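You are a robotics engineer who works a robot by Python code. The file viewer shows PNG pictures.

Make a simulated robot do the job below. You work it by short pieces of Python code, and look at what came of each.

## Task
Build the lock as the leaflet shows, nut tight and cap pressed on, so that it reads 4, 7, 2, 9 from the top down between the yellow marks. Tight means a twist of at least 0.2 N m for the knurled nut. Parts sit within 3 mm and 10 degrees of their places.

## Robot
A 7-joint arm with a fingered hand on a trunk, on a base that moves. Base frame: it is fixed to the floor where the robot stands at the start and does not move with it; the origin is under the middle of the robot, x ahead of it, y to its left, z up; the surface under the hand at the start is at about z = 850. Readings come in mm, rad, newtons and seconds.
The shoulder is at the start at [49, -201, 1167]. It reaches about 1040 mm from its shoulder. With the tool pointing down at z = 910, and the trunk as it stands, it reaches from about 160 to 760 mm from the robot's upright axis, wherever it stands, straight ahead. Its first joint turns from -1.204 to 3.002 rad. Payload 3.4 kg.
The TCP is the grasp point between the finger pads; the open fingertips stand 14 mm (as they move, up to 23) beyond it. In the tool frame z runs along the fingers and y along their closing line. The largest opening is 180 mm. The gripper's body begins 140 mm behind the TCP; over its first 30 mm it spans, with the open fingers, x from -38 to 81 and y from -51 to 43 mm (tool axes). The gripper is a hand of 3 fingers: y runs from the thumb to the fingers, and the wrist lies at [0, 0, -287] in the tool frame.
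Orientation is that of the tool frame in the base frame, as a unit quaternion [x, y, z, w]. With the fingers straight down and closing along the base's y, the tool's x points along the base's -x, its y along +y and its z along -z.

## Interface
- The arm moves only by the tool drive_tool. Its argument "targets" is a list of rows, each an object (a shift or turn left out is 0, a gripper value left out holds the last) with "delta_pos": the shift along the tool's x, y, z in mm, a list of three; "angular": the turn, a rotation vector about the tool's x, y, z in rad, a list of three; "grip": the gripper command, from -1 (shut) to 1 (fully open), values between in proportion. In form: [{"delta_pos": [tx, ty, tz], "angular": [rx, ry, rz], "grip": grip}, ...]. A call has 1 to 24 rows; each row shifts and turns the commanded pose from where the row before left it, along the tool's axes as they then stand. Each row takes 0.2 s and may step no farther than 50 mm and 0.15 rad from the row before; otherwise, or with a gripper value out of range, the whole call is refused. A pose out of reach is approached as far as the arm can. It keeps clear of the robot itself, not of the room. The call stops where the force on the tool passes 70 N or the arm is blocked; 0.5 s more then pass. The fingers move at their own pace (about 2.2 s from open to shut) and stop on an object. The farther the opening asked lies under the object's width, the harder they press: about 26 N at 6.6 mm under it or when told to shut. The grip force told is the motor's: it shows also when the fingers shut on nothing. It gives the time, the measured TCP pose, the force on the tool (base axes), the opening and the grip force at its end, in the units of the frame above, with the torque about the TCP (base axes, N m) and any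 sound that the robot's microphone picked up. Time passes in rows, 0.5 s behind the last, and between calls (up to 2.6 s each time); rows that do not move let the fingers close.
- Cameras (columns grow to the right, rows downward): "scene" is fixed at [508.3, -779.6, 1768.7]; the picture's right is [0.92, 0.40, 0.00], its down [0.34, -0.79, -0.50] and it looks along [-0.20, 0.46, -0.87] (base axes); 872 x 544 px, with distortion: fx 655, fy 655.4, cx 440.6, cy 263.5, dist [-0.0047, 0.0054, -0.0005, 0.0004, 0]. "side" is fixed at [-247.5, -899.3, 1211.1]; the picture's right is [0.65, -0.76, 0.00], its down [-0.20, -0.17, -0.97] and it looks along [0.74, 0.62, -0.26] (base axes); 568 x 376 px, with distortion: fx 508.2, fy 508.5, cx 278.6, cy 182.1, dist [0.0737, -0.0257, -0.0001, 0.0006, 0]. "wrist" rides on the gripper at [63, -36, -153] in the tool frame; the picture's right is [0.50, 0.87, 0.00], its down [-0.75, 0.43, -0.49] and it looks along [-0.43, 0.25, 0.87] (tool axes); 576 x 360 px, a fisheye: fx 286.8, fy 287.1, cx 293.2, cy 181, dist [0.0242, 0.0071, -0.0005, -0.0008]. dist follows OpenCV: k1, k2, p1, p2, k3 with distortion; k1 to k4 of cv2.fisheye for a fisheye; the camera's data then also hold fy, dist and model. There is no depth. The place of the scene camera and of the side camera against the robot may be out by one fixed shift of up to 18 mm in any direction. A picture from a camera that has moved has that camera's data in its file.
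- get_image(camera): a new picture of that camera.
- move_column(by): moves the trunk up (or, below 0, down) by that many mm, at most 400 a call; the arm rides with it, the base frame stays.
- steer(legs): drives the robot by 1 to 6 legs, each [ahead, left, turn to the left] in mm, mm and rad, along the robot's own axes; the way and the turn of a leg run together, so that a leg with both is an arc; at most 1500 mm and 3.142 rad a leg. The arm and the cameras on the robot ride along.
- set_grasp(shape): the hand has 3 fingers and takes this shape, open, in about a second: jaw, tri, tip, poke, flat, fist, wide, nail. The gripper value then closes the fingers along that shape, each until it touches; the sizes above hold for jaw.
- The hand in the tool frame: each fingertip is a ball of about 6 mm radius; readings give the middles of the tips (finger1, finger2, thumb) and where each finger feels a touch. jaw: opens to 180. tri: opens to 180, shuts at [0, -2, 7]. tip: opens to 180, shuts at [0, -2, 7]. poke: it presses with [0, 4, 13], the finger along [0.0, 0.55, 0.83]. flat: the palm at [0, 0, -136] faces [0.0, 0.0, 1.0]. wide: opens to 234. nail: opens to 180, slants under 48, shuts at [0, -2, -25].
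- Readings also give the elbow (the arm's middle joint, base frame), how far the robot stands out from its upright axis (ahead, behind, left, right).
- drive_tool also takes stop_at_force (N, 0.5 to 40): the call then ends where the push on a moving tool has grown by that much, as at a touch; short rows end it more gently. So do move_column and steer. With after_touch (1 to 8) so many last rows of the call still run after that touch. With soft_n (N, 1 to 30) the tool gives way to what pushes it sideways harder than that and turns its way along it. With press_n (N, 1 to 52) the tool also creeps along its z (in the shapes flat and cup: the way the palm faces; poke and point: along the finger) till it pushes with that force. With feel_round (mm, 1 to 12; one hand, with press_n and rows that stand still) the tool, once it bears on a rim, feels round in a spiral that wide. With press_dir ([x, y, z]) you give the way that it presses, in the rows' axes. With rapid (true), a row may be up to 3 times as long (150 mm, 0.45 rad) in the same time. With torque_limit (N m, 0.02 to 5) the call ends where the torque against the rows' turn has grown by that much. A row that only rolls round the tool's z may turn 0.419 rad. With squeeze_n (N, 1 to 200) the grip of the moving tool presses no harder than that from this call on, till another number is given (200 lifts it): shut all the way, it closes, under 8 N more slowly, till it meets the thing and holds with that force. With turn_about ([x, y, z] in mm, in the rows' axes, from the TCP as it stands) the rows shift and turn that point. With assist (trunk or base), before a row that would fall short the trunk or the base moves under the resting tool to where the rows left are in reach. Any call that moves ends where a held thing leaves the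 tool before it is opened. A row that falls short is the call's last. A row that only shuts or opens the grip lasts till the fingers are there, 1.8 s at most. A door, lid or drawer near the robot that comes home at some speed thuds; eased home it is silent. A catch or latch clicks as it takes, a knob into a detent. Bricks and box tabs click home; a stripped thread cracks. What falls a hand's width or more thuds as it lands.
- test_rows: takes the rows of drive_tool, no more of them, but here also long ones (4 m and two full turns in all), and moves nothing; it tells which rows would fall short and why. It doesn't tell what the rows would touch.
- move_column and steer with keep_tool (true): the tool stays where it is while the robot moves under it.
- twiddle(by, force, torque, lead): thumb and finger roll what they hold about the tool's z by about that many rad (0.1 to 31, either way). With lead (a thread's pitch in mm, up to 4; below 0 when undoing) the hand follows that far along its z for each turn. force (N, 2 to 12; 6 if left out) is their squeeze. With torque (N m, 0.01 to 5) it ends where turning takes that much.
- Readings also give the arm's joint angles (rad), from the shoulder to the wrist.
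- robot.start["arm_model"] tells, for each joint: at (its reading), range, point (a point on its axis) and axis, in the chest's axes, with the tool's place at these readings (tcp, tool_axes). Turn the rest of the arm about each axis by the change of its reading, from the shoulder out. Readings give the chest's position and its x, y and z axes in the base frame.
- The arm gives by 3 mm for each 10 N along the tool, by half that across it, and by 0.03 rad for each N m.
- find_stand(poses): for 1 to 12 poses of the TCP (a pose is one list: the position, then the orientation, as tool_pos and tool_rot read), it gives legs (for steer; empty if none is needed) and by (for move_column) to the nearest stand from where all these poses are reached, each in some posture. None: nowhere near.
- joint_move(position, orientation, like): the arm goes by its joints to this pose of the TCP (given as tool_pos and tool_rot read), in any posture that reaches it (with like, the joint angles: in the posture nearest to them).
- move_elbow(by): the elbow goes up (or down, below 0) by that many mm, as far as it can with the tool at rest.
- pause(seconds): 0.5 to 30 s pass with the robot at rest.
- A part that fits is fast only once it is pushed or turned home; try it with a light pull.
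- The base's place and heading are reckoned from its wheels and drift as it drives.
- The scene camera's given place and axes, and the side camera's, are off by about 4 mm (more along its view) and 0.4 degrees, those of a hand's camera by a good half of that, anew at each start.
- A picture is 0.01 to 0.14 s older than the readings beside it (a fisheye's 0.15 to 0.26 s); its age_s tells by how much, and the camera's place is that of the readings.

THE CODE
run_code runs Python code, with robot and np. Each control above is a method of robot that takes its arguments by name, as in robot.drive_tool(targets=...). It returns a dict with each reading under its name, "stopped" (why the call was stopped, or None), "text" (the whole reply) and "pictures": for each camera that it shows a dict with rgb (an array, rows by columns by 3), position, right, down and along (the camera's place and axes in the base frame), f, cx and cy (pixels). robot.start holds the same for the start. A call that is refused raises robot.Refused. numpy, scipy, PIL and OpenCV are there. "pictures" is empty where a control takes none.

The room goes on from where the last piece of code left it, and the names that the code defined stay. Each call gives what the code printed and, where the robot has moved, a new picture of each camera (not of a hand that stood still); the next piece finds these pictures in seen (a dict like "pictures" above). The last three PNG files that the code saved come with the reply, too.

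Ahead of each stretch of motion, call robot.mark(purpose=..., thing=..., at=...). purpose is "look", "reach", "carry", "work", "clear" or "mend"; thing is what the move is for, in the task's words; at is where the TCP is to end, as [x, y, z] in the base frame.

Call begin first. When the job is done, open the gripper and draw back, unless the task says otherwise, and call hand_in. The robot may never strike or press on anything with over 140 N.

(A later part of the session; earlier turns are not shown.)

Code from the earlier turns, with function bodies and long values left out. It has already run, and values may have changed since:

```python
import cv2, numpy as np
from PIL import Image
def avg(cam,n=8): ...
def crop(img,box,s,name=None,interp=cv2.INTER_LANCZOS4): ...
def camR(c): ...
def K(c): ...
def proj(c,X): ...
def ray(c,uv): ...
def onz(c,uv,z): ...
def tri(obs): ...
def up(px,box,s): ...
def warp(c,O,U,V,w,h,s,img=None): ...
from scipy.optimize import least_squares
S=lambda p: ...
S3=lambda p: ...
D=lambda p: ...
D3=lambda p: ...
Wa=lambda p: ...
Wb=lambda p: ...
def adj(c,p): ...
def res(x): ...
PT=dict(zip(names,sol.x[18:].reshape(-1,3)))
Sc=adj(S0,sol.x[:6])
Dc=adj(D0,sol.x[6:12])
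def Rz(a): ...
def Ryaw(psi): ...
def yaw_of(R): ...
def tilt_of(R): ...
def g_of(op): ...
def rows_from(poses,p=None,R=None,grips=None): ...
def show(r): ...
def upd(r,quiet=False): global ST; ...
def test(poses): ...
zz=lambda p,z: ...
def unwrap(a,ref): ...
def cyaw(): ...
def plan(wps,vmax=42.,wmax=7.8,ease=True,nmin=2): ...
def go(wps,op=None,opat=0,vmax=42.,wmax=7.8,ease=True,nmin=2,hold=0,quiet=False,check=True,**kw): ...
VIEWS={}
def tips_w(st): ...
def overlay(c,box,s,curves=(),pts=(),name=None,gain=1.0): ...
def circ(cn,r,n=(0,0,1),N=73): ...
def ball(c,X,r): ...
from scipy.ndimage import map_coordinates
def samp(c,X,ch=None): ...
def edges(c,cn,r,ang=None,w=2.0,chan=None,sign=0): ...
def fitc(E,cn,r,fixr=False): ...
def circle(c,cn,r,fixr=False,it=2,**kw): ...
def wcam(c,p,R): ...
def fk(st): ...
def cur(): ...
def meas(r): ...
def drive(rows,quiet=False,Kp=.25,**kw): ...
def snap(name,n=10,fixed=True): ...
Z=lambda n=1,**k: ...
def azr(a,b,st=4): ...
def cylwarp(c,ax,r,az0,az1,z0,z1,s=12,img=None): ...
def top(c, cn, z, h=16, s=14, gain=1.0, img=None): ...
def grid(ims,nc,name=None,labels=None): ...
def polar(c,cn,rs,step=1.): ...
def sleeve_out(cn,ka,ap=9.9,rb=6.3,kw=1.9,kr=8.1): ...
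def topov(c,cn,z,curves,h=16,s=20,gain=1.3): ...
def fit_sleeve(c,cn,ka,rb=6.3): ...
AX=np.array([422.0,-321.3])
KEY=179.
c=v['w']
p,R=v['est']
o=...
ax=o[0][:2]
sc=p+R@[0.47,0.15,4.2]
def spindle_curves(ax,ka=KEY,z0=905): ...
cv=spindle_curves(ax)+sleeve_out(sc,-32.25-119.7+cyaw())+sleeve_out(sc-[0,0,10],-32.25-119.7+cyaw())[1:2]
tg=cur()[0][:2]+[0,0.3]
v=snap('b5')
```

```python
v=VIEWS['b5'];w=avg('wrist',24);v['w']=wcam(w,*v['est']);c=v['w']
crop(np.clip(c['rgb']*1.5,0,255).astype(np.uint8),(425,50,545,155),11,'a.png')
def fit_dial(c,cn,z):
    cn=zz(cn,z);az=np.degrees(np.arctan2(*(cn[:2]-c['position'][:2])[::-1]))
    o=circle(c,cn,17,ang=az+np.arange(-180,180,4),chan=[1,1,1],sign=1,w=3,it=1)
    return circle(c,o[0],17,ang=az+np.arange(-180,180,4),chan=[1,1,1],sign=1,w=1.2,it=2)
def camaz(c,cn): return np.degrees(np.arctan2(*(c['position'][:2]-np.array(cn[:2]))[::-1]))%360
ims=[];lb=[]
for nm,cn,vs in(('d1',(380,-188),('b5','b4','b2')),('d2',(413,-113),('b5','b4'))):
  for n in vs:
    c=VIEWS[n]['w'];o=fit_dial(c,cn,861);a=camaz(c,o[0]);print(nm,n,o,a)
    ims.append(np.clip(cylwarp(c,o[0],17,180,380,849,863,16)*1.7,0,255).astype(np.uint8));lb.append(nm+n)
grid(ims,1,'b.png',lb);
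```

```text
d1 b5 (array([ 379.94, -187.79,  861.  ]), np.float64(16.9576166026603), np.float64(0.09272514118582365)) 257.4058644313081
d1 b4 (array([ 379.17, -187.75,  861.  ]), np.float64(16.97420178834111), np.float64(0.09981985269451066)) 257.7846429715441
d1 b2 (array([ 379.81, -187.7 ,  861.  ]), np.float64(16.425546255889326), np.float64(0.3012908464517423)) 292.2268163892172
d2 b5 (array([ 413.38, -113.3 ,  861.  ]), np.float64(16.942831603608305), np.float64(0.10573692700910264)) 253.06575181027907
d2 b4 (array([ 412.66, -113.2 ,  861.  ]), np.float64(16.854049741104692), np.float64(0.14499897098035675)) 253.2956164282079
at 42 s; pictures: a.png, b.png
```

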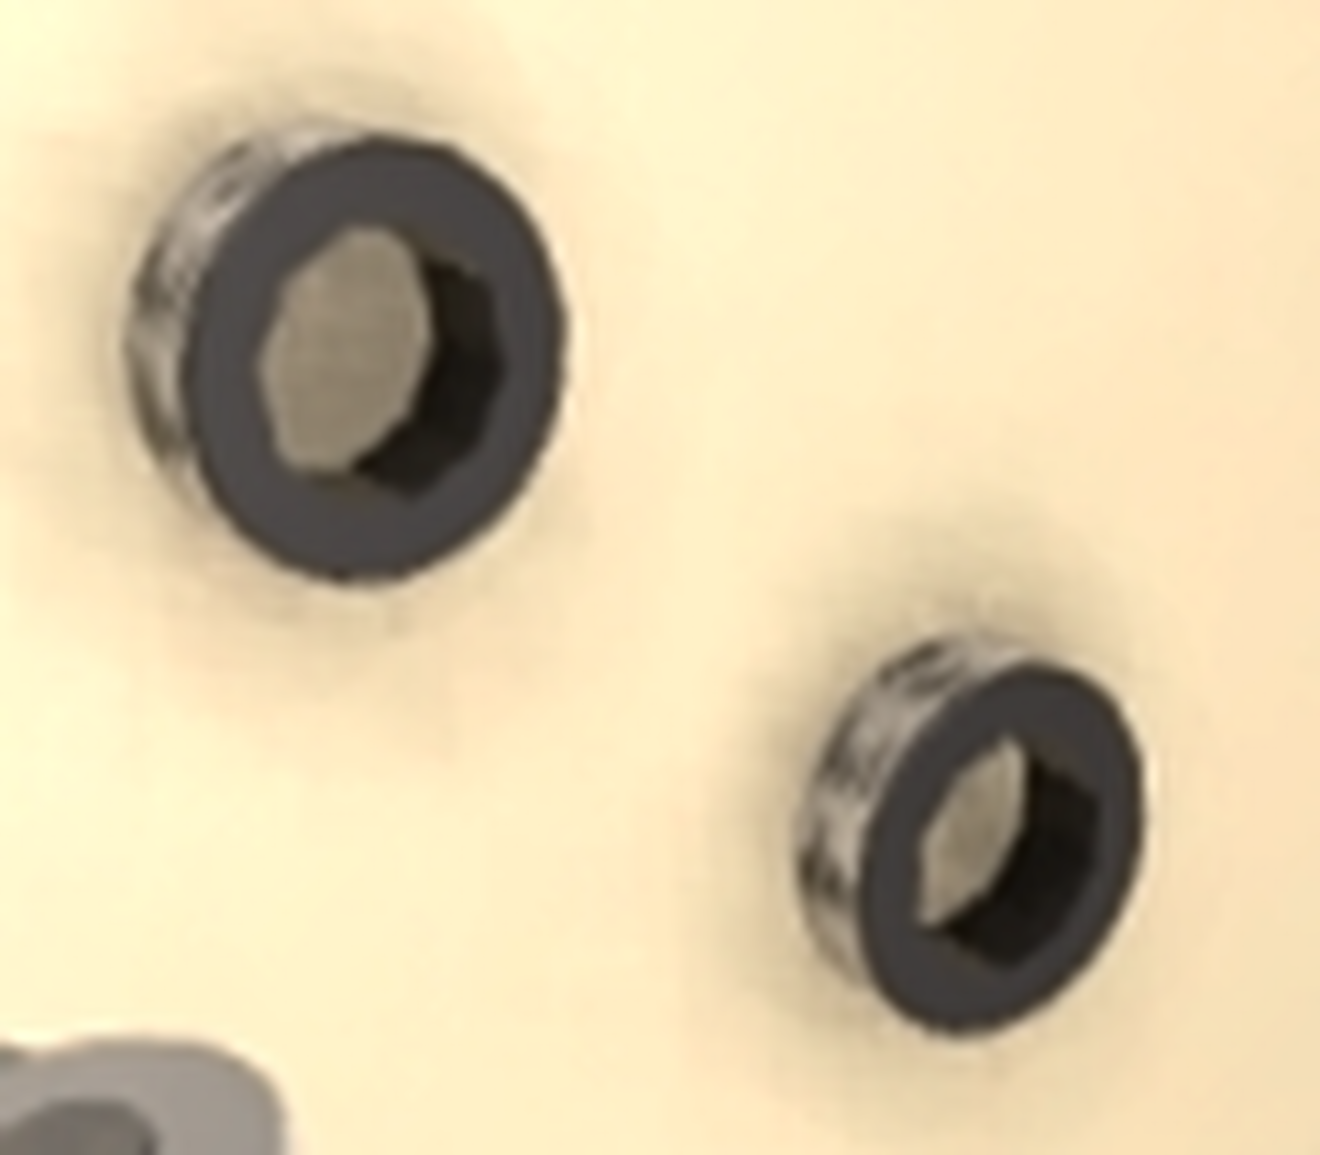

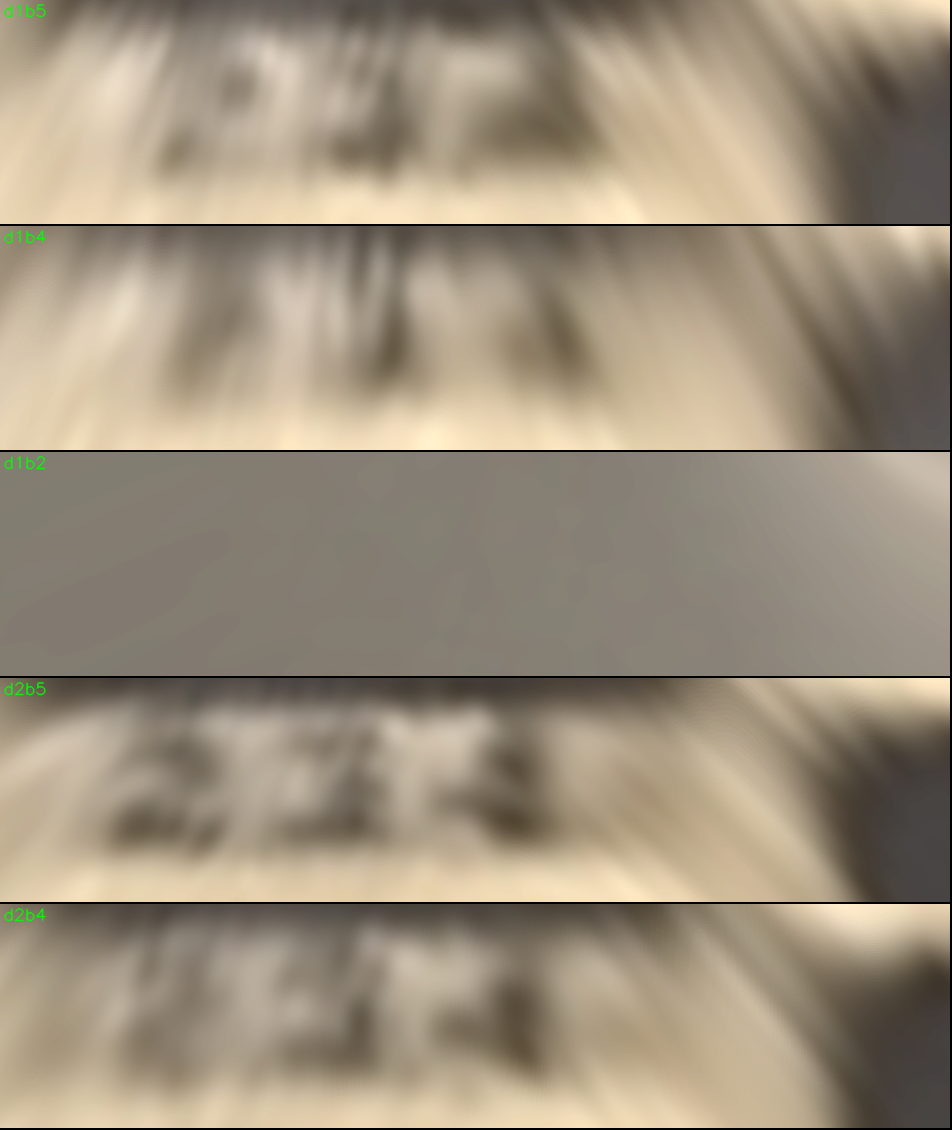

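```python
from PIL import ImageFont,ImageDraw
from scipy.ndimage import gaussian_filter
def make_band(dh=6.6,wsc=1.0,H=10.,stroke=1,zc=0.):
    s=12;W=int(round(2*np.pi*17*s/10))
    f=ImageFont.load_default(size=120);cells=[]
    for d in range(10):
        im=Image.new('L',(200,200),0);ImageDraw.Draw(im).text((100,100),str(d),font=f,fill=255,anchor='mm',stroke_width=stroke)
        a=np.array(im,np.float32)/255
        if d==0:
            ys=np.where(a.max(1)>.5)[0];y0,y1=ys[0],ys[-1]+1
        k=dh*s/(y1-y0)
        M=np.array([[k*wsc,0,W/2-100*k*wsc],[0,k,(H/2-zc)*s-(y0+y1)/2*k]],np.float32)
        cells.append(cv2.warpAffine(a,M,(W,int(H*s)),flags=cv2.INTER_AREA))
    return np.hstack(cells)
BAND=make_band()
def dial_geom(c,cn,ztop,H=10.,Rr=17.,SS=4):
    P_=proj(c,np.r_[circ(zz(cn,ztop),Rr),circ(zz(cn,ztop-H),Rr)])
    x0,y0=np.floor(P_.min(0)).astype(int)-3;x1,y1=np.ceil(P_.max(0)).astype(int)+4
    u,v_=np.meshgrid(x0+(np.arange((x1-x0)*SS)+.5)/SS-.5,y0+(np.arange((y1-y0)*SS)+.5)/SS-.5)
    d=ray(c,np.c_[u.ravel(),v_.ravel()]);o=c['position']-zz(cn,ztop)
    A=(d[:,:2]**2).sum(1);B=d[:,:2]@o[:2];C=o[:2]@o[:2]-Rr**2;D_=B*B-A*C
    t=(-B-np.sqrt(np.maximum(D_,0)))/A;X=o+d*t[:,None]
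    side=(D_>0)&(X[:,2]<0)&(X[:,2]>-H);tp=o+d*(-o[2]/d[:,2])[:,None];topm=np.hypot(tp[:,0],tp[:,1])<Rr
    az=np.degrees(np.arctan2(X[:,1],X[:,0]))
    return dict(box=(x0,y0,x1,y1),sh=u.shape,side=side,top=topm&~side,az=az,z=-X[:,2]/H,SS=SS,caz=camaz(c,cn))
def dial_scores(c,cn,ztop,angs=np.arange(0,360,2.),band=None,sig=.55,H=10.,mask=None,span=62,ret=None):
    band=BAND if band is None else band
    g=dial_geom(c,cn,ztop,H);x0,y0,x1,y1=g['box'];SS=g['SS']
    im=c.get('fl',c['rgb'].astype(np.float32))
    if x0<0 or y0<0 or x1>im.shape[1] or y1>im.shape[0]: return None
    pt=im[y0:y1,x0:x1];I=pt.mean(2)
    def ds(a): return gaussian_filter(a.reshape(g['sh']).astype(np.float32),sig*SS).reshape(y1-y0,SS,x1-x0,SS).mean((1,3))
    rel=((g['az']-g['caz']+180)%360-180);s=g['side'].astype(float);a=rel/60
    ms=ds(s);relp=ds(s*rel)/np.maximum(ms,1e-3)
    m=(ms>.45)&(np.abs(relp)<span)&~((pt[...,1]-pt[...,0])>3)
    if mask is not None: m&=mask(g['box'])
    Bs=[ms,ds(s*a),ds(s*a*a),ds(s*a**3),ds(s*g['z']),ds(s*g['z']*a*a),ds(g['top']*1.),1-ms-ds(g['top']*1.)]
    Bm=np.stack([b[m] for b in Bs],1);Q,_=np.linalg.qr(Bm);y=I[m];y0_=y-Q@(Q.T@y)
    zi=np.clip((g['z']*band.shape[0]).astype(int),0,band.shape[0]-1);sc=[]
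    for t in angs:
        xi=(((g['az']-t+18)%360)/360*band.shape[1]).astype(int)%band.shape[1]
        ink=ds(s*band[zi,xi]);k=ink[m];k=k-Q@(Q.T@k)
        sc.append(-(k@y0_)/np.linalg.norm(k)/np.linalg.norm(y0_))
    return np.array(sc)
ANG=np.arange(0,360,2.)
def peaks(sc,n=4):
    pk=[i for i in range(len(sc)) if sc[i]>=sc[i-1] and sc[i]>=sc[(i+1)%len(sc)]]
    pk.sort(key=lambda i:-sc[i]);return [(float(ANG[i]),round(float(sc[i]),2)) for i in pk[:n]]
DP={'d1':(380,-188),'d2':(413,-113),'d3':(451,58)}
for nm,vs in(('d1',('b5','b4','b3','a7','b0')),('d2',('b5','b4','b3','a1','b0')),('d3',('b3',))):
  for n in vs:
    c=VIEWS[n]['w'];o=fit_dial(c,DP[nm],861)
    sc=dial_scores(c,o[0],861);print(nm,n,o[0],round(o[1],1),round(o[2],2),peaks(sc))
for nm in DP:
  for k,c in(('side',Dc),('scene',Sc)):
    sc=dial_scores(c,PT[nm],PT[nm][2]+5);print(nm,k,peaks(sc))
Image.fromarray((255-BAND*255).astype(np.uint8)).save('a.png')
```

```text
d1 b5 [ 379.94 -187.79  861.  ] 17.0 0.09 [(150.0, 0.78), (8.0, 0.71), (294.0, 0.69), (332.0, 0.68)]
d1 b4 [ 379.17 -187.75  861.  ] 17.0 0.1 [(152.0, 0.86), (116.0, 0.83), (296.0, 0.81), (8.0, 0.81)]
d1 b3 [ 379.51 -186.15  861.  ] 17.1 0.11 [(298.0, 0.85), (10.0, 0.83), (116.0, 0.82), (152.0, 0.82)]
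d1 a7 [ 378.99 -185.74  861.  ] 17.1 0.1 [(150.0, 0.81), (294.0, 0.78), (116.0, 0.78), (188.0, 0.77)]
d1 b0 [ 380.08 -187.67  861.  ] 16.9 0.15 [(150.0, 0.87), (188.0, 0.86), (80.0, 0.86), (296.0, 0.86)]
d2 b5 [ 413.38 -113.3   861.  ] 16.9 0.11 [(144.0, 0.8), (0.0, 0.77), (324.0, 0.73), (288.0, 0.73)]
d2 b4 [ 412.66 -113.2   861.  ] 16.9 0.14 [(144.0, 0.82), (324.0, 0.76), (180.0, 0.75), (72.0, 0.74)]
d2 b3 [ 413.69 -111.17  861.  ] 17.0 0.1 [(142.0, 0.83), (180.0, 0.81), (0.0, 0.8), (324.0, 0.8)]
d2 a1 [ 413.03 -112.37  861.  ] 16.8 0.2 [(142.0, 0.86), (0.0, 0.83), (72.0, 0.81), (288.0, 0.81)]
d2 b0 [ 413.81 -112.61  861.  ] 17.0 0.15 [(144.0, 0.8), (0.0, 0.79), (180.0, 0.79), (72.0, 0.77)]
d3 b3 [452.38  58.33 861.  ] 16.9 0.47 [(194.0, 0.41), (338.0, 0.4), (158.0, 0.39), (50.0, 0.36)]
d1 side [(150.0, 0.8), (294.0, 0.74), (220.0, 0.73), (6.0, 0.72)]
d1 scene [(222.0, 0.83), (116.0, 0.83), (8.0, 0.82), (150.0, 0.82)]
d2 side [(142.0, 0.82), (106.0, 0.74), (288.0, 0.72), (214.0, 0.72)]
d2 scene [(0.0, 0.76), (214.0, 0.75), (142.0, 0.75), (178.0, 0.75)]
d3 side [(336.0, 0.81), (192.0, 0.68), (264.0, 0.65), (118.0, 0.61)]
d3 scene [(336.0, 0.79), (192.0, 0.78), (84.0, 0.77), (120.0, 0.77)]
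at 42 s; pictures: a.png
```

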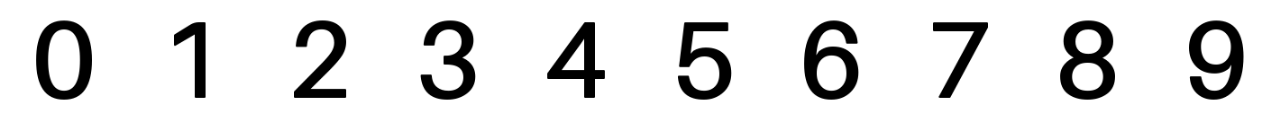

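```python
robot.mark(purpose='clear',thing='brass sleeve',at=[422,-321,1000])
p=cur()[0]
drive(Z(1,grip=g_of(32)),quiet=True)
go([(zz(p,965),-30),((420,-312,1000),-22)],op=50,ease=True,quiet=True)
v=snap('c0');crop(np.clip(v['w']['rgb']*1.4,0,255).astype(np.uint8),(230,60,350,190),10,'b.png')
robot.mark(purpose='reach',thing='dial for the 9',at=[380,-188,865])
go([((402,-255,990),-8),((383,-196,935),0),((380,-187.7,892),0)])
v=snap('c1',20);crop(np.clip(v['w']['rgb']*1.4,0,255).astype(np.uint8),(230,80,360,200),10,'a.png')
```

```text
t 45.9 pos [379.9, -186.4, 893.3] yaw 0.2 tilt [-0.    0.11] F [-0.4, 0.0, 0.2] T [0.0, -0.02, 0.0] op 51.1 gf 0.1 stop None
   tips [[27.2, 15.7, 7.4], [-27.1, 15.7, 7.0], [0.3, -32.1, 6.8]] q [1.658, 1.052, -1.518, 2.213, -1.55, 1.613, 2.73]
   | joints allow a turn about the tool's z of: [0.175, -5.585]
   est [ 379.98 -187.38  892.33] dev [-0.1  1.3  1.3]
at 46 s; pictures: scene, wrist, side, b.png, a.png
```

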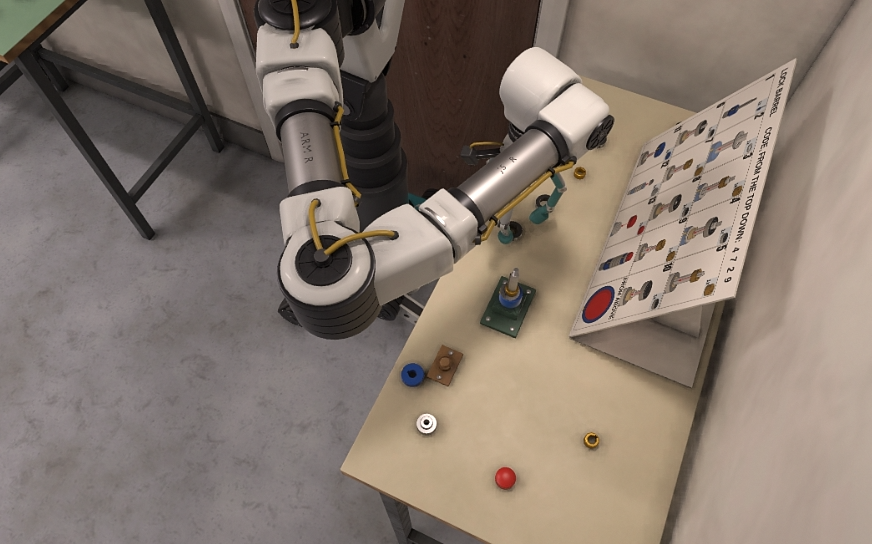

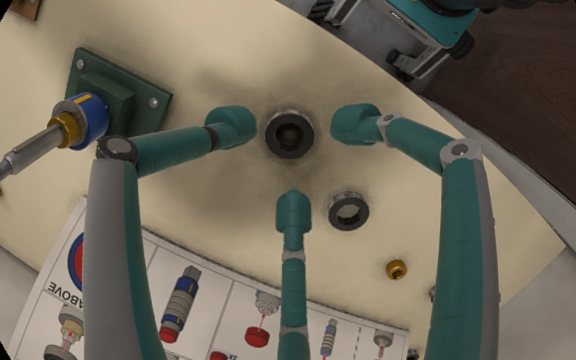

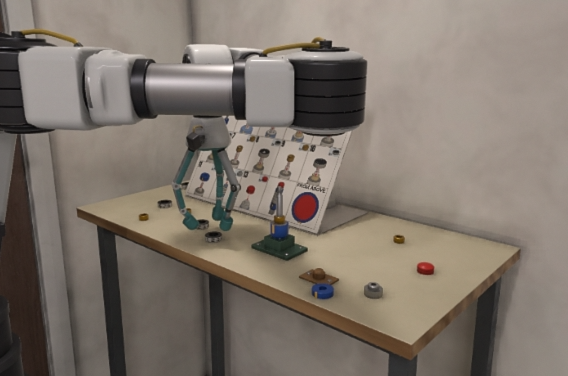

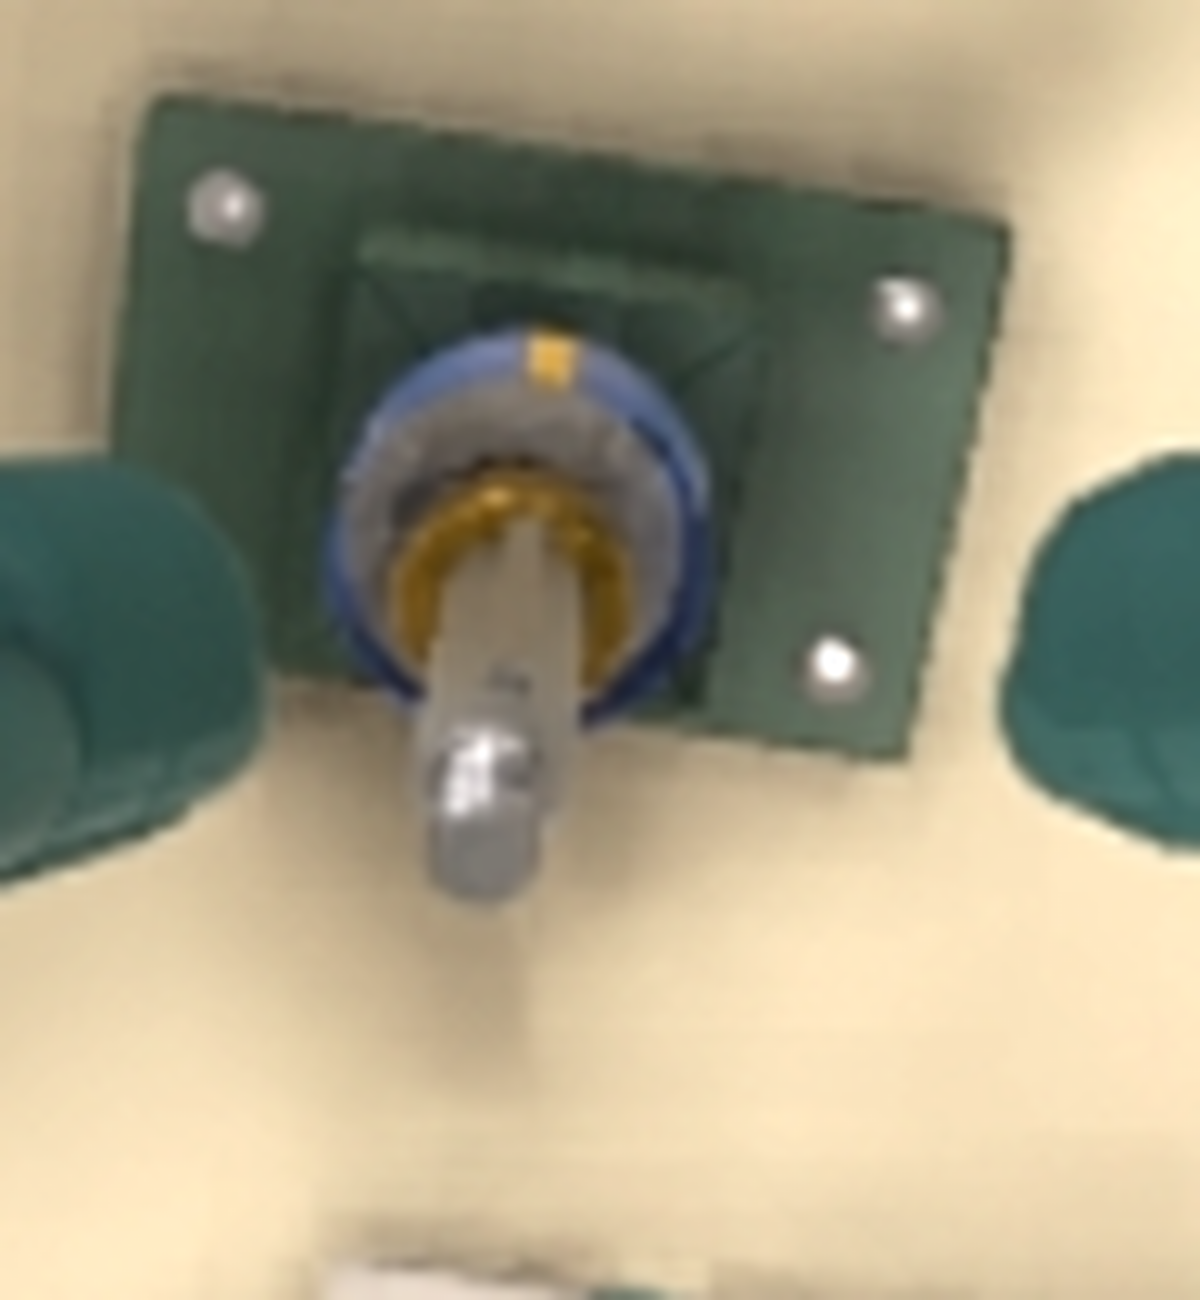

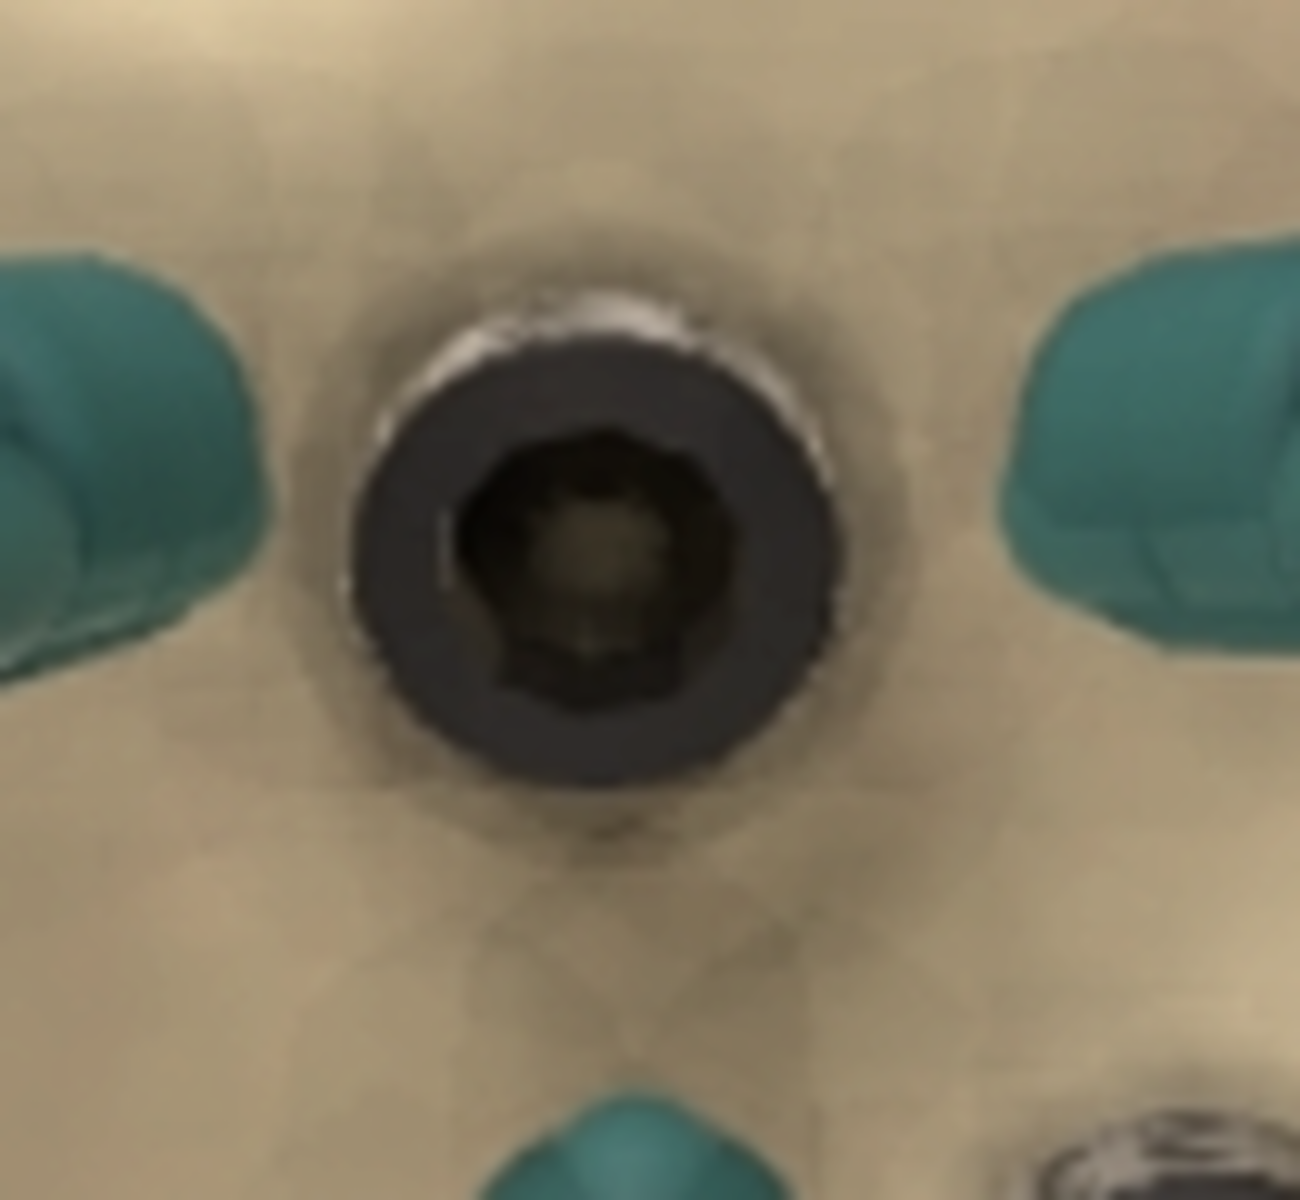

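```python
v=VIEWS['c1'];c=v['w']
o1=fit_dial(c,DP['d1'],861);o2=fit_dial(c,DP['d2'],861);print(o1,o2)
grid([np.clip(cylwarp(c,o[0],17,140,320,849,863,16)*2,0,255).astype(np.uint8) for o in (o1,o2)]+[crop(np.clip(c['rgb']*2.,0,255).astype(np.uint8),(320,183,380,235),12)],1,'a.png')
print(peaks(dial_scores(c,o1[0],861)),peaks(dial_scores(c,o2[0],861)))
data=[(c,o2[0],143),(VIEWS['b5']['w'],fit_dial(VIEWS['b5']['w'],DP['d2'],861)[0],143),(VIEWS['b5']['w'],fit_dial(VIEWS['b5']['w'],DP['d1'],861)[0],150)]
from scipy.optimize import minimize
def obj(x):
    b=make_band(x[0],x[1],10.,STK,x[2]);s=0
    for c_,cn,t in data: s+=dial_scores(c_,cn,861,t+np.arange(-2,2.1,1),b,abs(x[3])).max()
    return -s/len(data)
for STK in (0,2,5):
    r_=minimize(obj,[6.6,1,0,.55],method='Nelder-Mead',options=dict(maxfev=70,initial_simplex=np.array([6.6,1,0,.55])+np.r_[np.zeros((1,4)),np.diag([1,.15,-.6,.15])]));print(STK,r_.x,r_.fun)
```

```text
(array([ 378.48, -191.62,  861.  ]), np.float64(16.75051770614819), np.float64(0.1187588705562721)) (array([ 412.61, -112.43,  861.  ]), np.float64(17.12442403258972), np.float64(0.47031956099364436))
[(112.0, 0.68), (148.0, 0.67), (4.0, 0.64), (294.0, 0.63)] [(118.0, 0.31), (300.0, 0.28), (46.0, 0.28), (262.0, 0.28)]
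0 [6.94 1.23 0.08 0.68] -0.5393975973129272
2 [7.29 1.08 0.24 0.69] -0.542614221572876
5 [7.72 1.14 0.09 0.62] -0.5539923310279846
at 46 s; pictures: a.png
```

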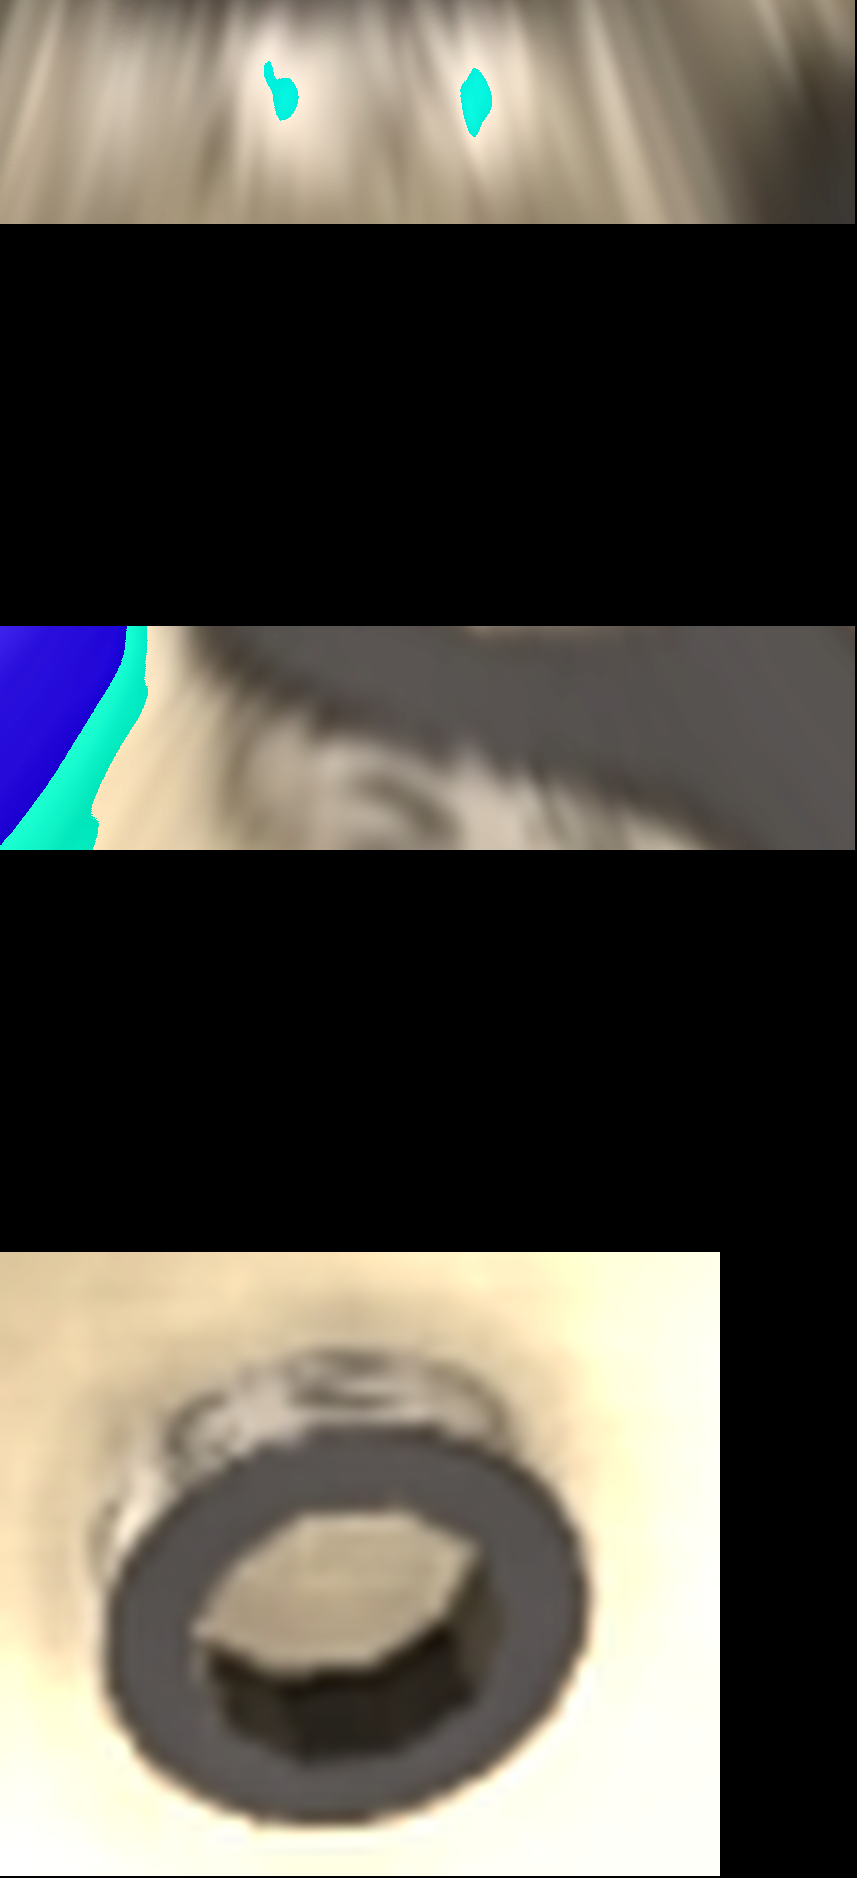

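```python
def search_ring(c,cn,z,r=17,W=10,chan=(1,1,1),sign=1,ang=None):
    s=4;h=r+W+4
    im=warp(c,(cn[0]+h,cn[1]+h,z),(0,-1,0),(-1,0,0),2*h,2*h,s).astype(np.float32)@np.array(chan,np.float32)
    t=np.radians(np.arange(0,360,6) if ang is None else ang);best=[]
    ox,oy=np.meshgrid(np.arange(-W,W+.1,.5),np.arange(-W,W+.1,.5));ox=ox.ravel();oy=oy.ravel()
    def val(rr): return map_coordinates(im,[(h-ox[:,None]-rr*np.cos(t))*s,(h-oy[:,None]-rr*np.sin(t))*s],order=1)
    d=sign*(val(r+.8)-val(r-.8));sc=np.sign(d)*np.sqrt(np.abs(d));k=sc.mean(1).argmax()
    return np.array([cn[0]+ox[k],cn[1]+oy[k],z])
def fit_dial(c,cn,z,W=10):
    c0=search_ring(c,cn,z,17,W)
    return circle(c,c0,17,ang=np.arange(0,360,4),chan=[1,1,1],sign=1,w=1.2,it=3)
def g8(im,g): return np.clip(im.astype(np.float32)*g,0,255).astype(np.uint8)
o1=fit_dial(c,DP['d1'],859);o2=fit_dial(c,DP['d2'],859);print(o1,o2)
grid([g8(cylwarp(c,o[0],o[1],140,320,847,861,16),1.7) for o in (o1,o2)],1,'a.png')
data=[(c,o2[0],143),(VIEWS['b5']['w'],fit_dial(VIEWS['b5']['w'],DP['d2'],861)[0],143),(VIEWS['b5']['w'],fit_dial(VIEWS['b5']['w'],DP['d1'],861)[0],150)]
def obj(x):
    b=make_band(x[0],x[1],10.,STK,x[2]);s=0
    for c_,cn,t in data: s+=dial_scores(c_,cn,cn[2],t+np.arange(-3,3.1,1),b,abs(x[3])).max()
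    return -s/len(data)
for STK in (0,2,5):
    r_=minimize(obj,[7,1.1,0,.6],method='Nelder-Mead',options=dict(maxfev=70,initial_simplex=np.array([7,1.1,0,.6])+np.r_[np.zeros((1,4)),np.diag([1,.15,-.6,.15])]));print(STK,r_.x,r_.fun)
```

```text
(array([ 379.17, -191.29,  859.  ]), np.float64(16.91713445855673), np.float64(0.11138397412732814)) (array([ 412.71, -116.72,  859.  ]), np.float64(16.93828149510992), np.float64(0.10277104808077198))
0 [7.28 1.12 0.19 0.77] -0.835948646068573
2 [7.24 1.2  0.22 0.71] -0.8399927616119385
5 [7.77 1.17 0.36 0.63] -0.8458197712898254
at 46 s; pictures: a.png
```

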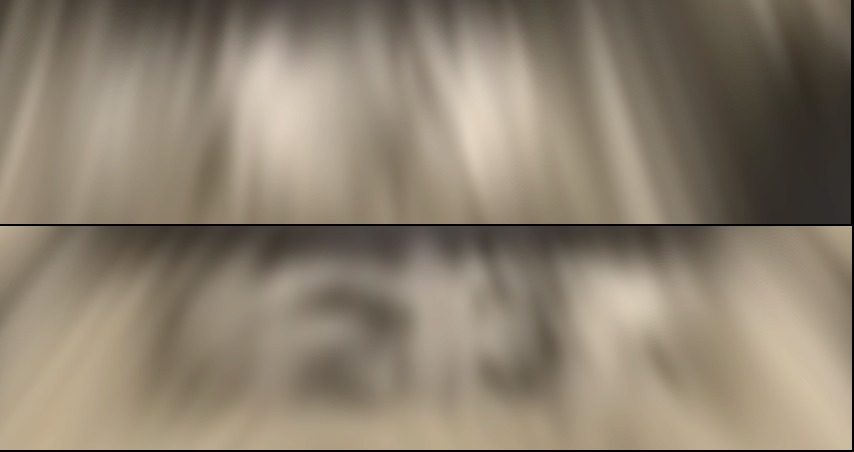

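```python
BAND=make_band(7.6,1.15,10.,4,0.3);SIG=.65
def multi(items,show_=True):
    tot=np.zeros(len(ANG))
    for lb_,c_,cn in items:
        sc=dial_scores(c_,cn,cn[2],sig=SIG)
        if sc is None: continue
        tot+=-np.log(1-np.clip(sc,0,.99)**2)
        if show_: print('  ',lb_,peaks(sc))
    print('sum',peaks(tot));return tot
def items_for(nm,vs,z=860.5):
    it=[]
    for n in vs:
        c_=VIEWS[n]['w'];o=fit_dial(c_,DP[nm],z)
        if o[2]<.22: it.append((n,c_,o[0]))
    return it
for nm,vs in(('d1',('b5','b4','b3','a7','b0','c0','c1')),('d2',('b5','b4','b3','a1','b0','c0','c1')),('d3',('b3','b4','b0','c0','b1','b2'))):
    print(nm);multi(items_for(nm,vs)+[('side',Dc,PT[nm]+[0,0,5])])
def fit_deca(c,cn,a0=None,ang=None,ap=10.2,w=1.5,chan=None,sign=0,fixc=True):
    E,g=edges(c,cn,ap+.25,np.arange(0,360,2) if ang is None else ang,w=w,chan=chan,sign=sign)
    def f(x):
        d=E[:,:2]-cn[:2]-x[2:4];a=np.degrees(np.arctan2(d[:,1],d[:,0]));rel=(a-x[0]+18)%36-18
        return np.r_[(np.hypot(d[:,0],d[:,1])*np.cos(np.radians(rel))-x[1])*np.sqrt(np.minimum(g/np.median(g),2)),x[2:4]*(3 if fixc else 0)]
    best=min((least_squares(f,[t,ap,0,0],loss='cauchy',f_scale=.1) for t in np.arange(0,36,6.)),key=lambda s:s.cost)
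    return best.x[0]%36,best.x[1:],np.median(np.abs(best.fun))
for n in ('c1','b5','b4'):
    c_=VIEWS[n]['w']
    for nm in('d1','d2'):
        o=fit_dial(c_,DP[nm],860);print(n,nm,fit_deca(c_,o[0]))
```

```text
d1
   b5 [(150.0, 0.84), (186.0, 0.74), (6.0, 0.74), (222.0, 0.72)]
   b4 [(150.0, 0.88), (116.0, 0.83), (188.0, 0.79), (8.0, 0.79)]
   b3 [(116.0, 0.85), (152.0, 0.83), (10.0, 0.82), (188.0, 0.82)]
   a7 [(150.0, 0.85), (186.0, 0.82), (114.0, 0.81), (222.0, 0.81)]
   b0 [(150.0, 0.9), (186.0, 0.87), (222.0, 0.84), (80.0, 0.84)]
   c0 [(150.0, 0.82), (116.0, 0.81), (188.0, 0.8), (80.0, 0.79)]
   c1 [(148.0, 0.72), (112.0, 0.72), (4.0, 0.66), (292.0, 0.65)]
   side [(150.0, 0.81), (294.0, 0.75), (220.0, 0.75), (6.0, 0.73)]
sum [(150.0, 9.4), (114.0, 7.26), (186.0, 6.71), (8.0, 6.68)]
d2
   b5 [(142.0, 0.86), (0.0, 0.79), (216.0, 0.76), (180.0, 0.76)]
   b4 [(142.0, 0.87), (180.0, 0.77), (324.0, 0.75), (72.0, 0.73)]
   b3 [(142.0, 0.86), (180.0, 0.84), (0.0, 0.79), (324.0, 0.79)]
   a1 [(142.0, 0.87), (0.0, 0.83), (72.0, 0.81), (178.0, 0.81)]
   b0 [(142.0, 0.82), (0.0, 0.81), (180.0, 0.79), (216.0, 0.78)]
   c0 [(142.0, 0.89), (178.0, 0.83), (250.0, 0.79), (0.0, 0.77)]
   c1 [(142.0, 0.83), (324.0, 0.74), (0.0, 0.73), (106.0, 0.72)]
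   side [(142.0, 0.83), (214.0, 0.77), (288.0, 0.77), (106.0, 0.77)]
sum [(142.0, 10.53), (0.0, 7.29), (180.0, 7.18), (324.0, 6.54)]
d3
   side [(336.0, 0.83), (192.0, 0.7), (120.0, 0.66), (264.0, 0.65)]
sum [(336.0, 1.19), (192.0, 0.69), (120.0, 0.57), (264.0, 0.56)]
c1 d1 (np.float64(5.895486318643039), array([10.13,  0.22,  0.22]), np.float64(0.09352865055987084))
c1 d2 (np.float64(1.932345616908196), array([10.29,  0.38,  0.35]), np.float64(0.11261285607434263))
b5 d1 (np.float64(6.955495183457459), array([10.34,  0.12,  0.46]), np.float64(0.11078377172680665))
b5 d2 (np.float64(34.85139821976223), array([10.33, -0.09,  0.79]), np.float64(0.15781432122871425))
b4 d1 (np.float64(7.171214467678777), array([10.31,  0.06,  0.46]), np.float64(0.1258754036663029))
b4 d2 (np.float64(0.09200514654111913), array([10.31,  0.11,  0.52]), np.float64(0.1359011642391737))
at 46 s; pictures: none, as the robot has not moved
```

```python
tg=(378.9,-191.6)
go([(zz(tg,880),0),(zz(tg,865.3),0)],vmax=14,op=44)
r=drive(Z(1,grip=-1),squeeze_n=12)
v=snap('c2',20);c=v['w'];p,R=v['est']
crop(g8(c['rgb'],1.8),(240,105,350,205),11,'a.png')
o=fit_dial(c,p,861,4);print(o,R.T@(o[0]-p),fit_deca(c,o[0]))
print(peaks(dial_scores(c,o[0],861,sig=SIG)))
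```

```text
t 47.2 pos [378.5, -191.7, 866.0] yaw 0.2 tilt [0.11 0.11] F [0.4, -0.3, 0.2] T [0.01, 0.01, 0.01] op 45.0 gf 0.0 stop None
   tips [[23.7, 13.6, 7.0], [-26.2, 15.2, 7.3], [-0.7, -27.7, 7.5]] q [1.625, 1.075, -1.567, 2.22, -1.609, 1.559, 2.714]
   | joints allow a turn about the tool's z of: [0.175, -5.585]
   est [ 378.8  -191.62  865.47] dev [-0.4 -0.1  0.7]
t 49.2 pos [379.2, -191.7, 865.2] yaw 0.2 tilt [0.11 0.11] F [-0.2, -1.0, 1.5] T [0.02, 0.01, -0.01] op 10.4 gf 11.7 stop None
   tips [[8.8, 5.8, 5.7], [-7.8, 4.4, 7.2], [-0.1, -8.4, 5.7]] q [1.625, 1.075, -1.566, 2.22, -1.607, 1.559, 2.714]
   | mean force: [0.17, -0.08, 0.31]
   | touch: [[5.9, 3.8, 8.4], [-5.0, 4.1, 8.0], [0.7, -6.0, 6.1]]
   | joints allow a turn about the tool's z of: [0.175, -5.585]
   est [ 378.9  -191.64  865.41] dev [ 0.4  -0.07 -0.27]
(array([ 380.02, -187.22,  861.  ]), np.float64(17.193540368757276), np.float64(0.44732816984051915)) [-1.13  4.42  4.41] (np.float64(33.69449002294236), array([9.66, 0.36, 0.15]), np.float64(0.4444497900993032))
[(290.0, 0.45), (186.0, 0.43), (38.0, 0.42), (76.0, 0.41)]
at 49 s; pictures: scene, wrist, side, a.png
```

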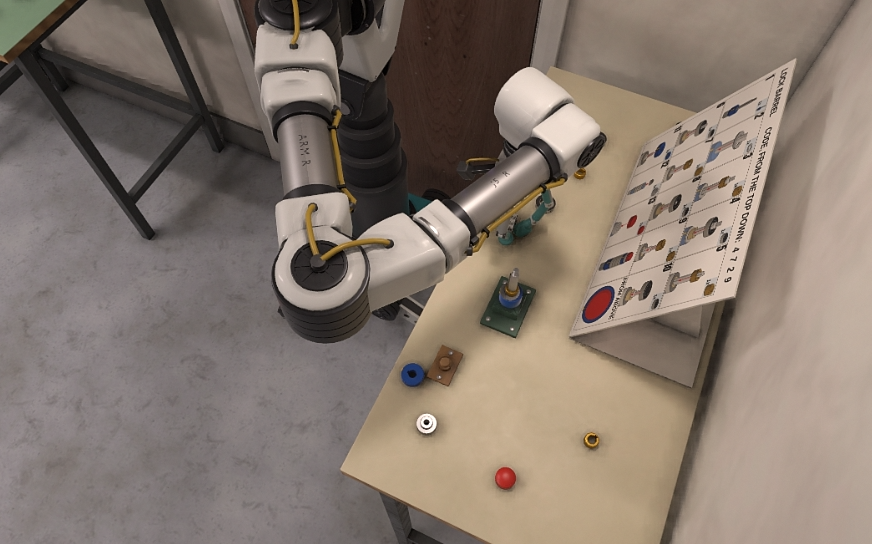

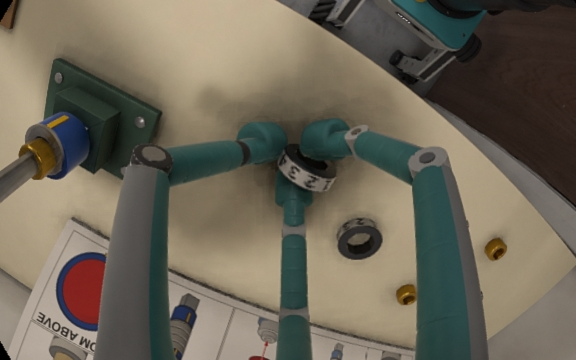

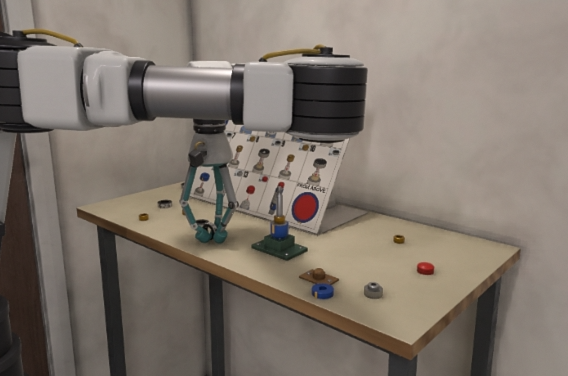

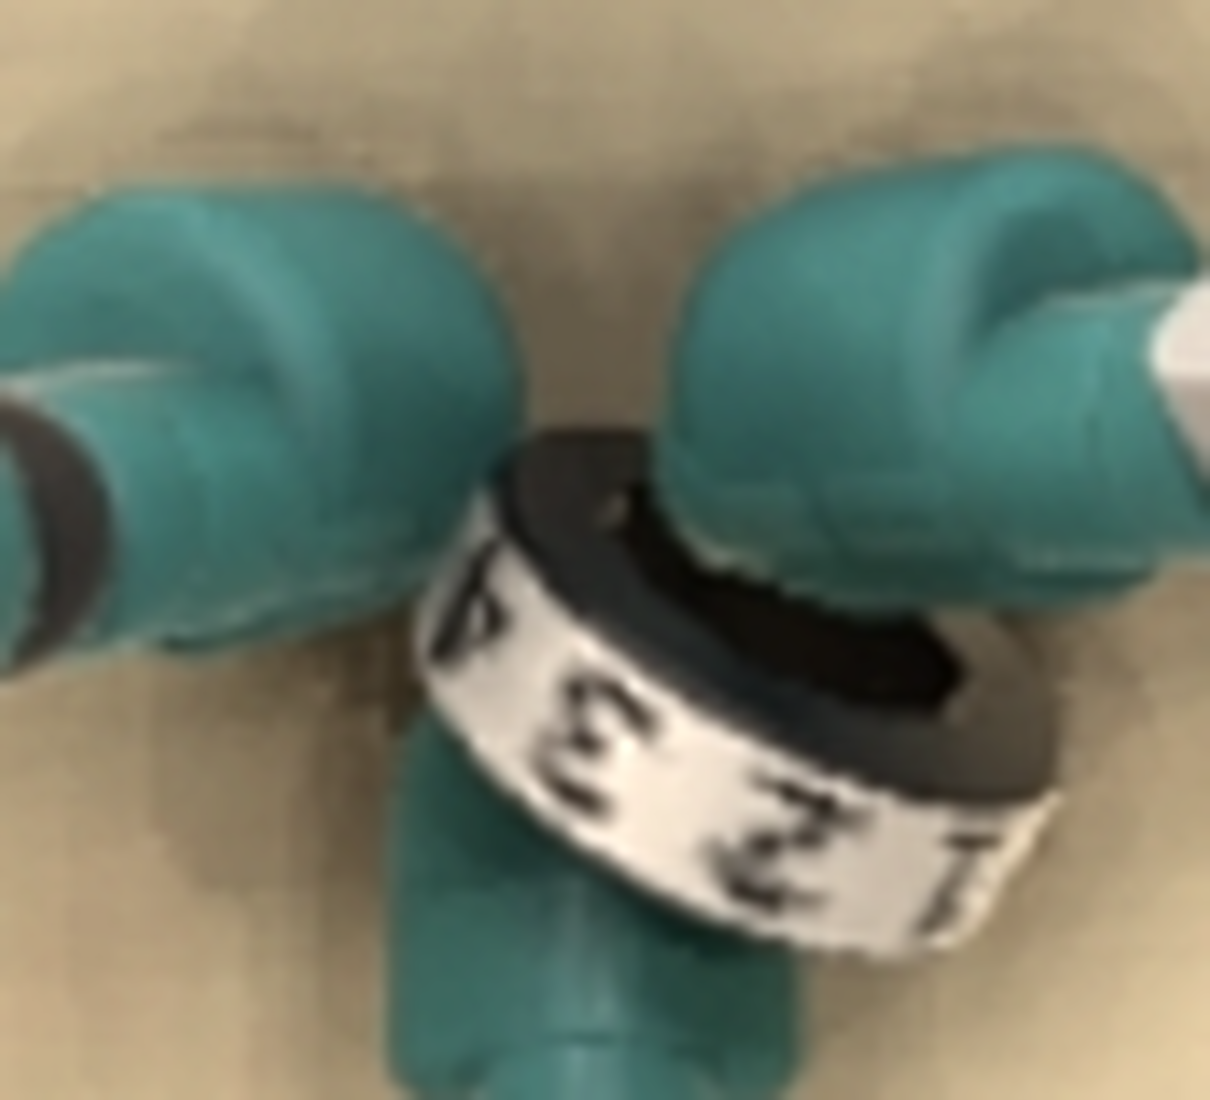

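```python
v=VIEWS['c2'];c=v['w'];p,R=v['est'];bb=(240,105)
rimA=[(500,470),(510,530),(560,590),(640,650),(730,715),(830,770),(930,800),(1010,800),(1058,760),(1060,700),(1030,635),(540,432),(600,428)]
rimB=[(420,650),(450,710),(520,790),(600,855),(700,915),(800,948),(880,958),(950,945)]
def nvec(t,a): return np.array([np.sin(t)*np.cos(a),np.sin(t)*np.sin(a),np.cos(t)])
def rimres(c,cn,n,pts,Rr=17):
    q=proj(c,circ(cn,Rr,n,721));return [np.min(np.linalg.norm(q-np.array(u),axis=1)) for u in pts]
A_=[up(u,bb,11) for u in rimA];B_=[up(u,bb,11) for u in rimB]
def f(x):
    n=nvec(x[3],x[4]);return np.r_[rimres(c,x[:3]-n*x[5]/2,n,A_),rimres(c,x[:3]+n*x[5]/2,n,B_),(x[5]-10)*.3]
s=least_squares(f,[378,-186,868,1.3,0.2,10],diff_step=1e-4,x_scale=[1,1,1,.05,.05,1]);x=s.x;n=nvec(x[3],x[4])
print(s.cost,x[:3],np.degrees(x[3:5]),x[5]);DN=n.copy();DC=x[:3].copy()
cv=[circ(x[:3]-n*x[5]/2,17,n),circ(x[:3]+n*x[5]/2,17,n)]
print('lowest',min(k[:,2].min() for k in cv))
T=p+np.array(v['st']['fingertips'])@R.T
for t in T: d=t-DC;print('tip axial %.1f radial %.1f'%(d@n,np.linalg.norm(d-(d@n)*n)),t)
overlay(c,(250,115,350,205),11,cv+[ball(c,t,6) for t in T],name='a.png',gain=1.7)
overlay(v['d'],(180,205,245,255),16,cv+[ball(v['d'],t,6) for t in T],name='b.png',gain=1.5)
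overlay(v['s'],(485,200,545,255),16,cv,name='c.png',gain=1.5);
print(fit_dial(c,(412.7,-116.7),861),fit_dial(c,(412.7,-116.7),858))
```

```text
2.206357939705216 [ 377.35 -182.71  866.35] [91.23  4.91] 10.158792808007854
lowest 849.2401219720609
tip axial -7.3 radial 7.3 [ 370.09 -185.85  859.7 ]
tip axial 9.1 radial 9.5 [ 386.7  -187.22  858.22]
tip axial 0.3 radial 18.6 [ 379.02 -200.04  859.7 ]
(array([ 414.07, -114.12,  861.  ]), np.float64(17.102043766597497), np.float64(0.1250104201152844)) (array([ 415.94, -111.95,  858.  ]), np.float64(17.42952556208821), np.float64(0.14288164699326344))
at 49 s; pictures: a.png, b.png, c.png
```

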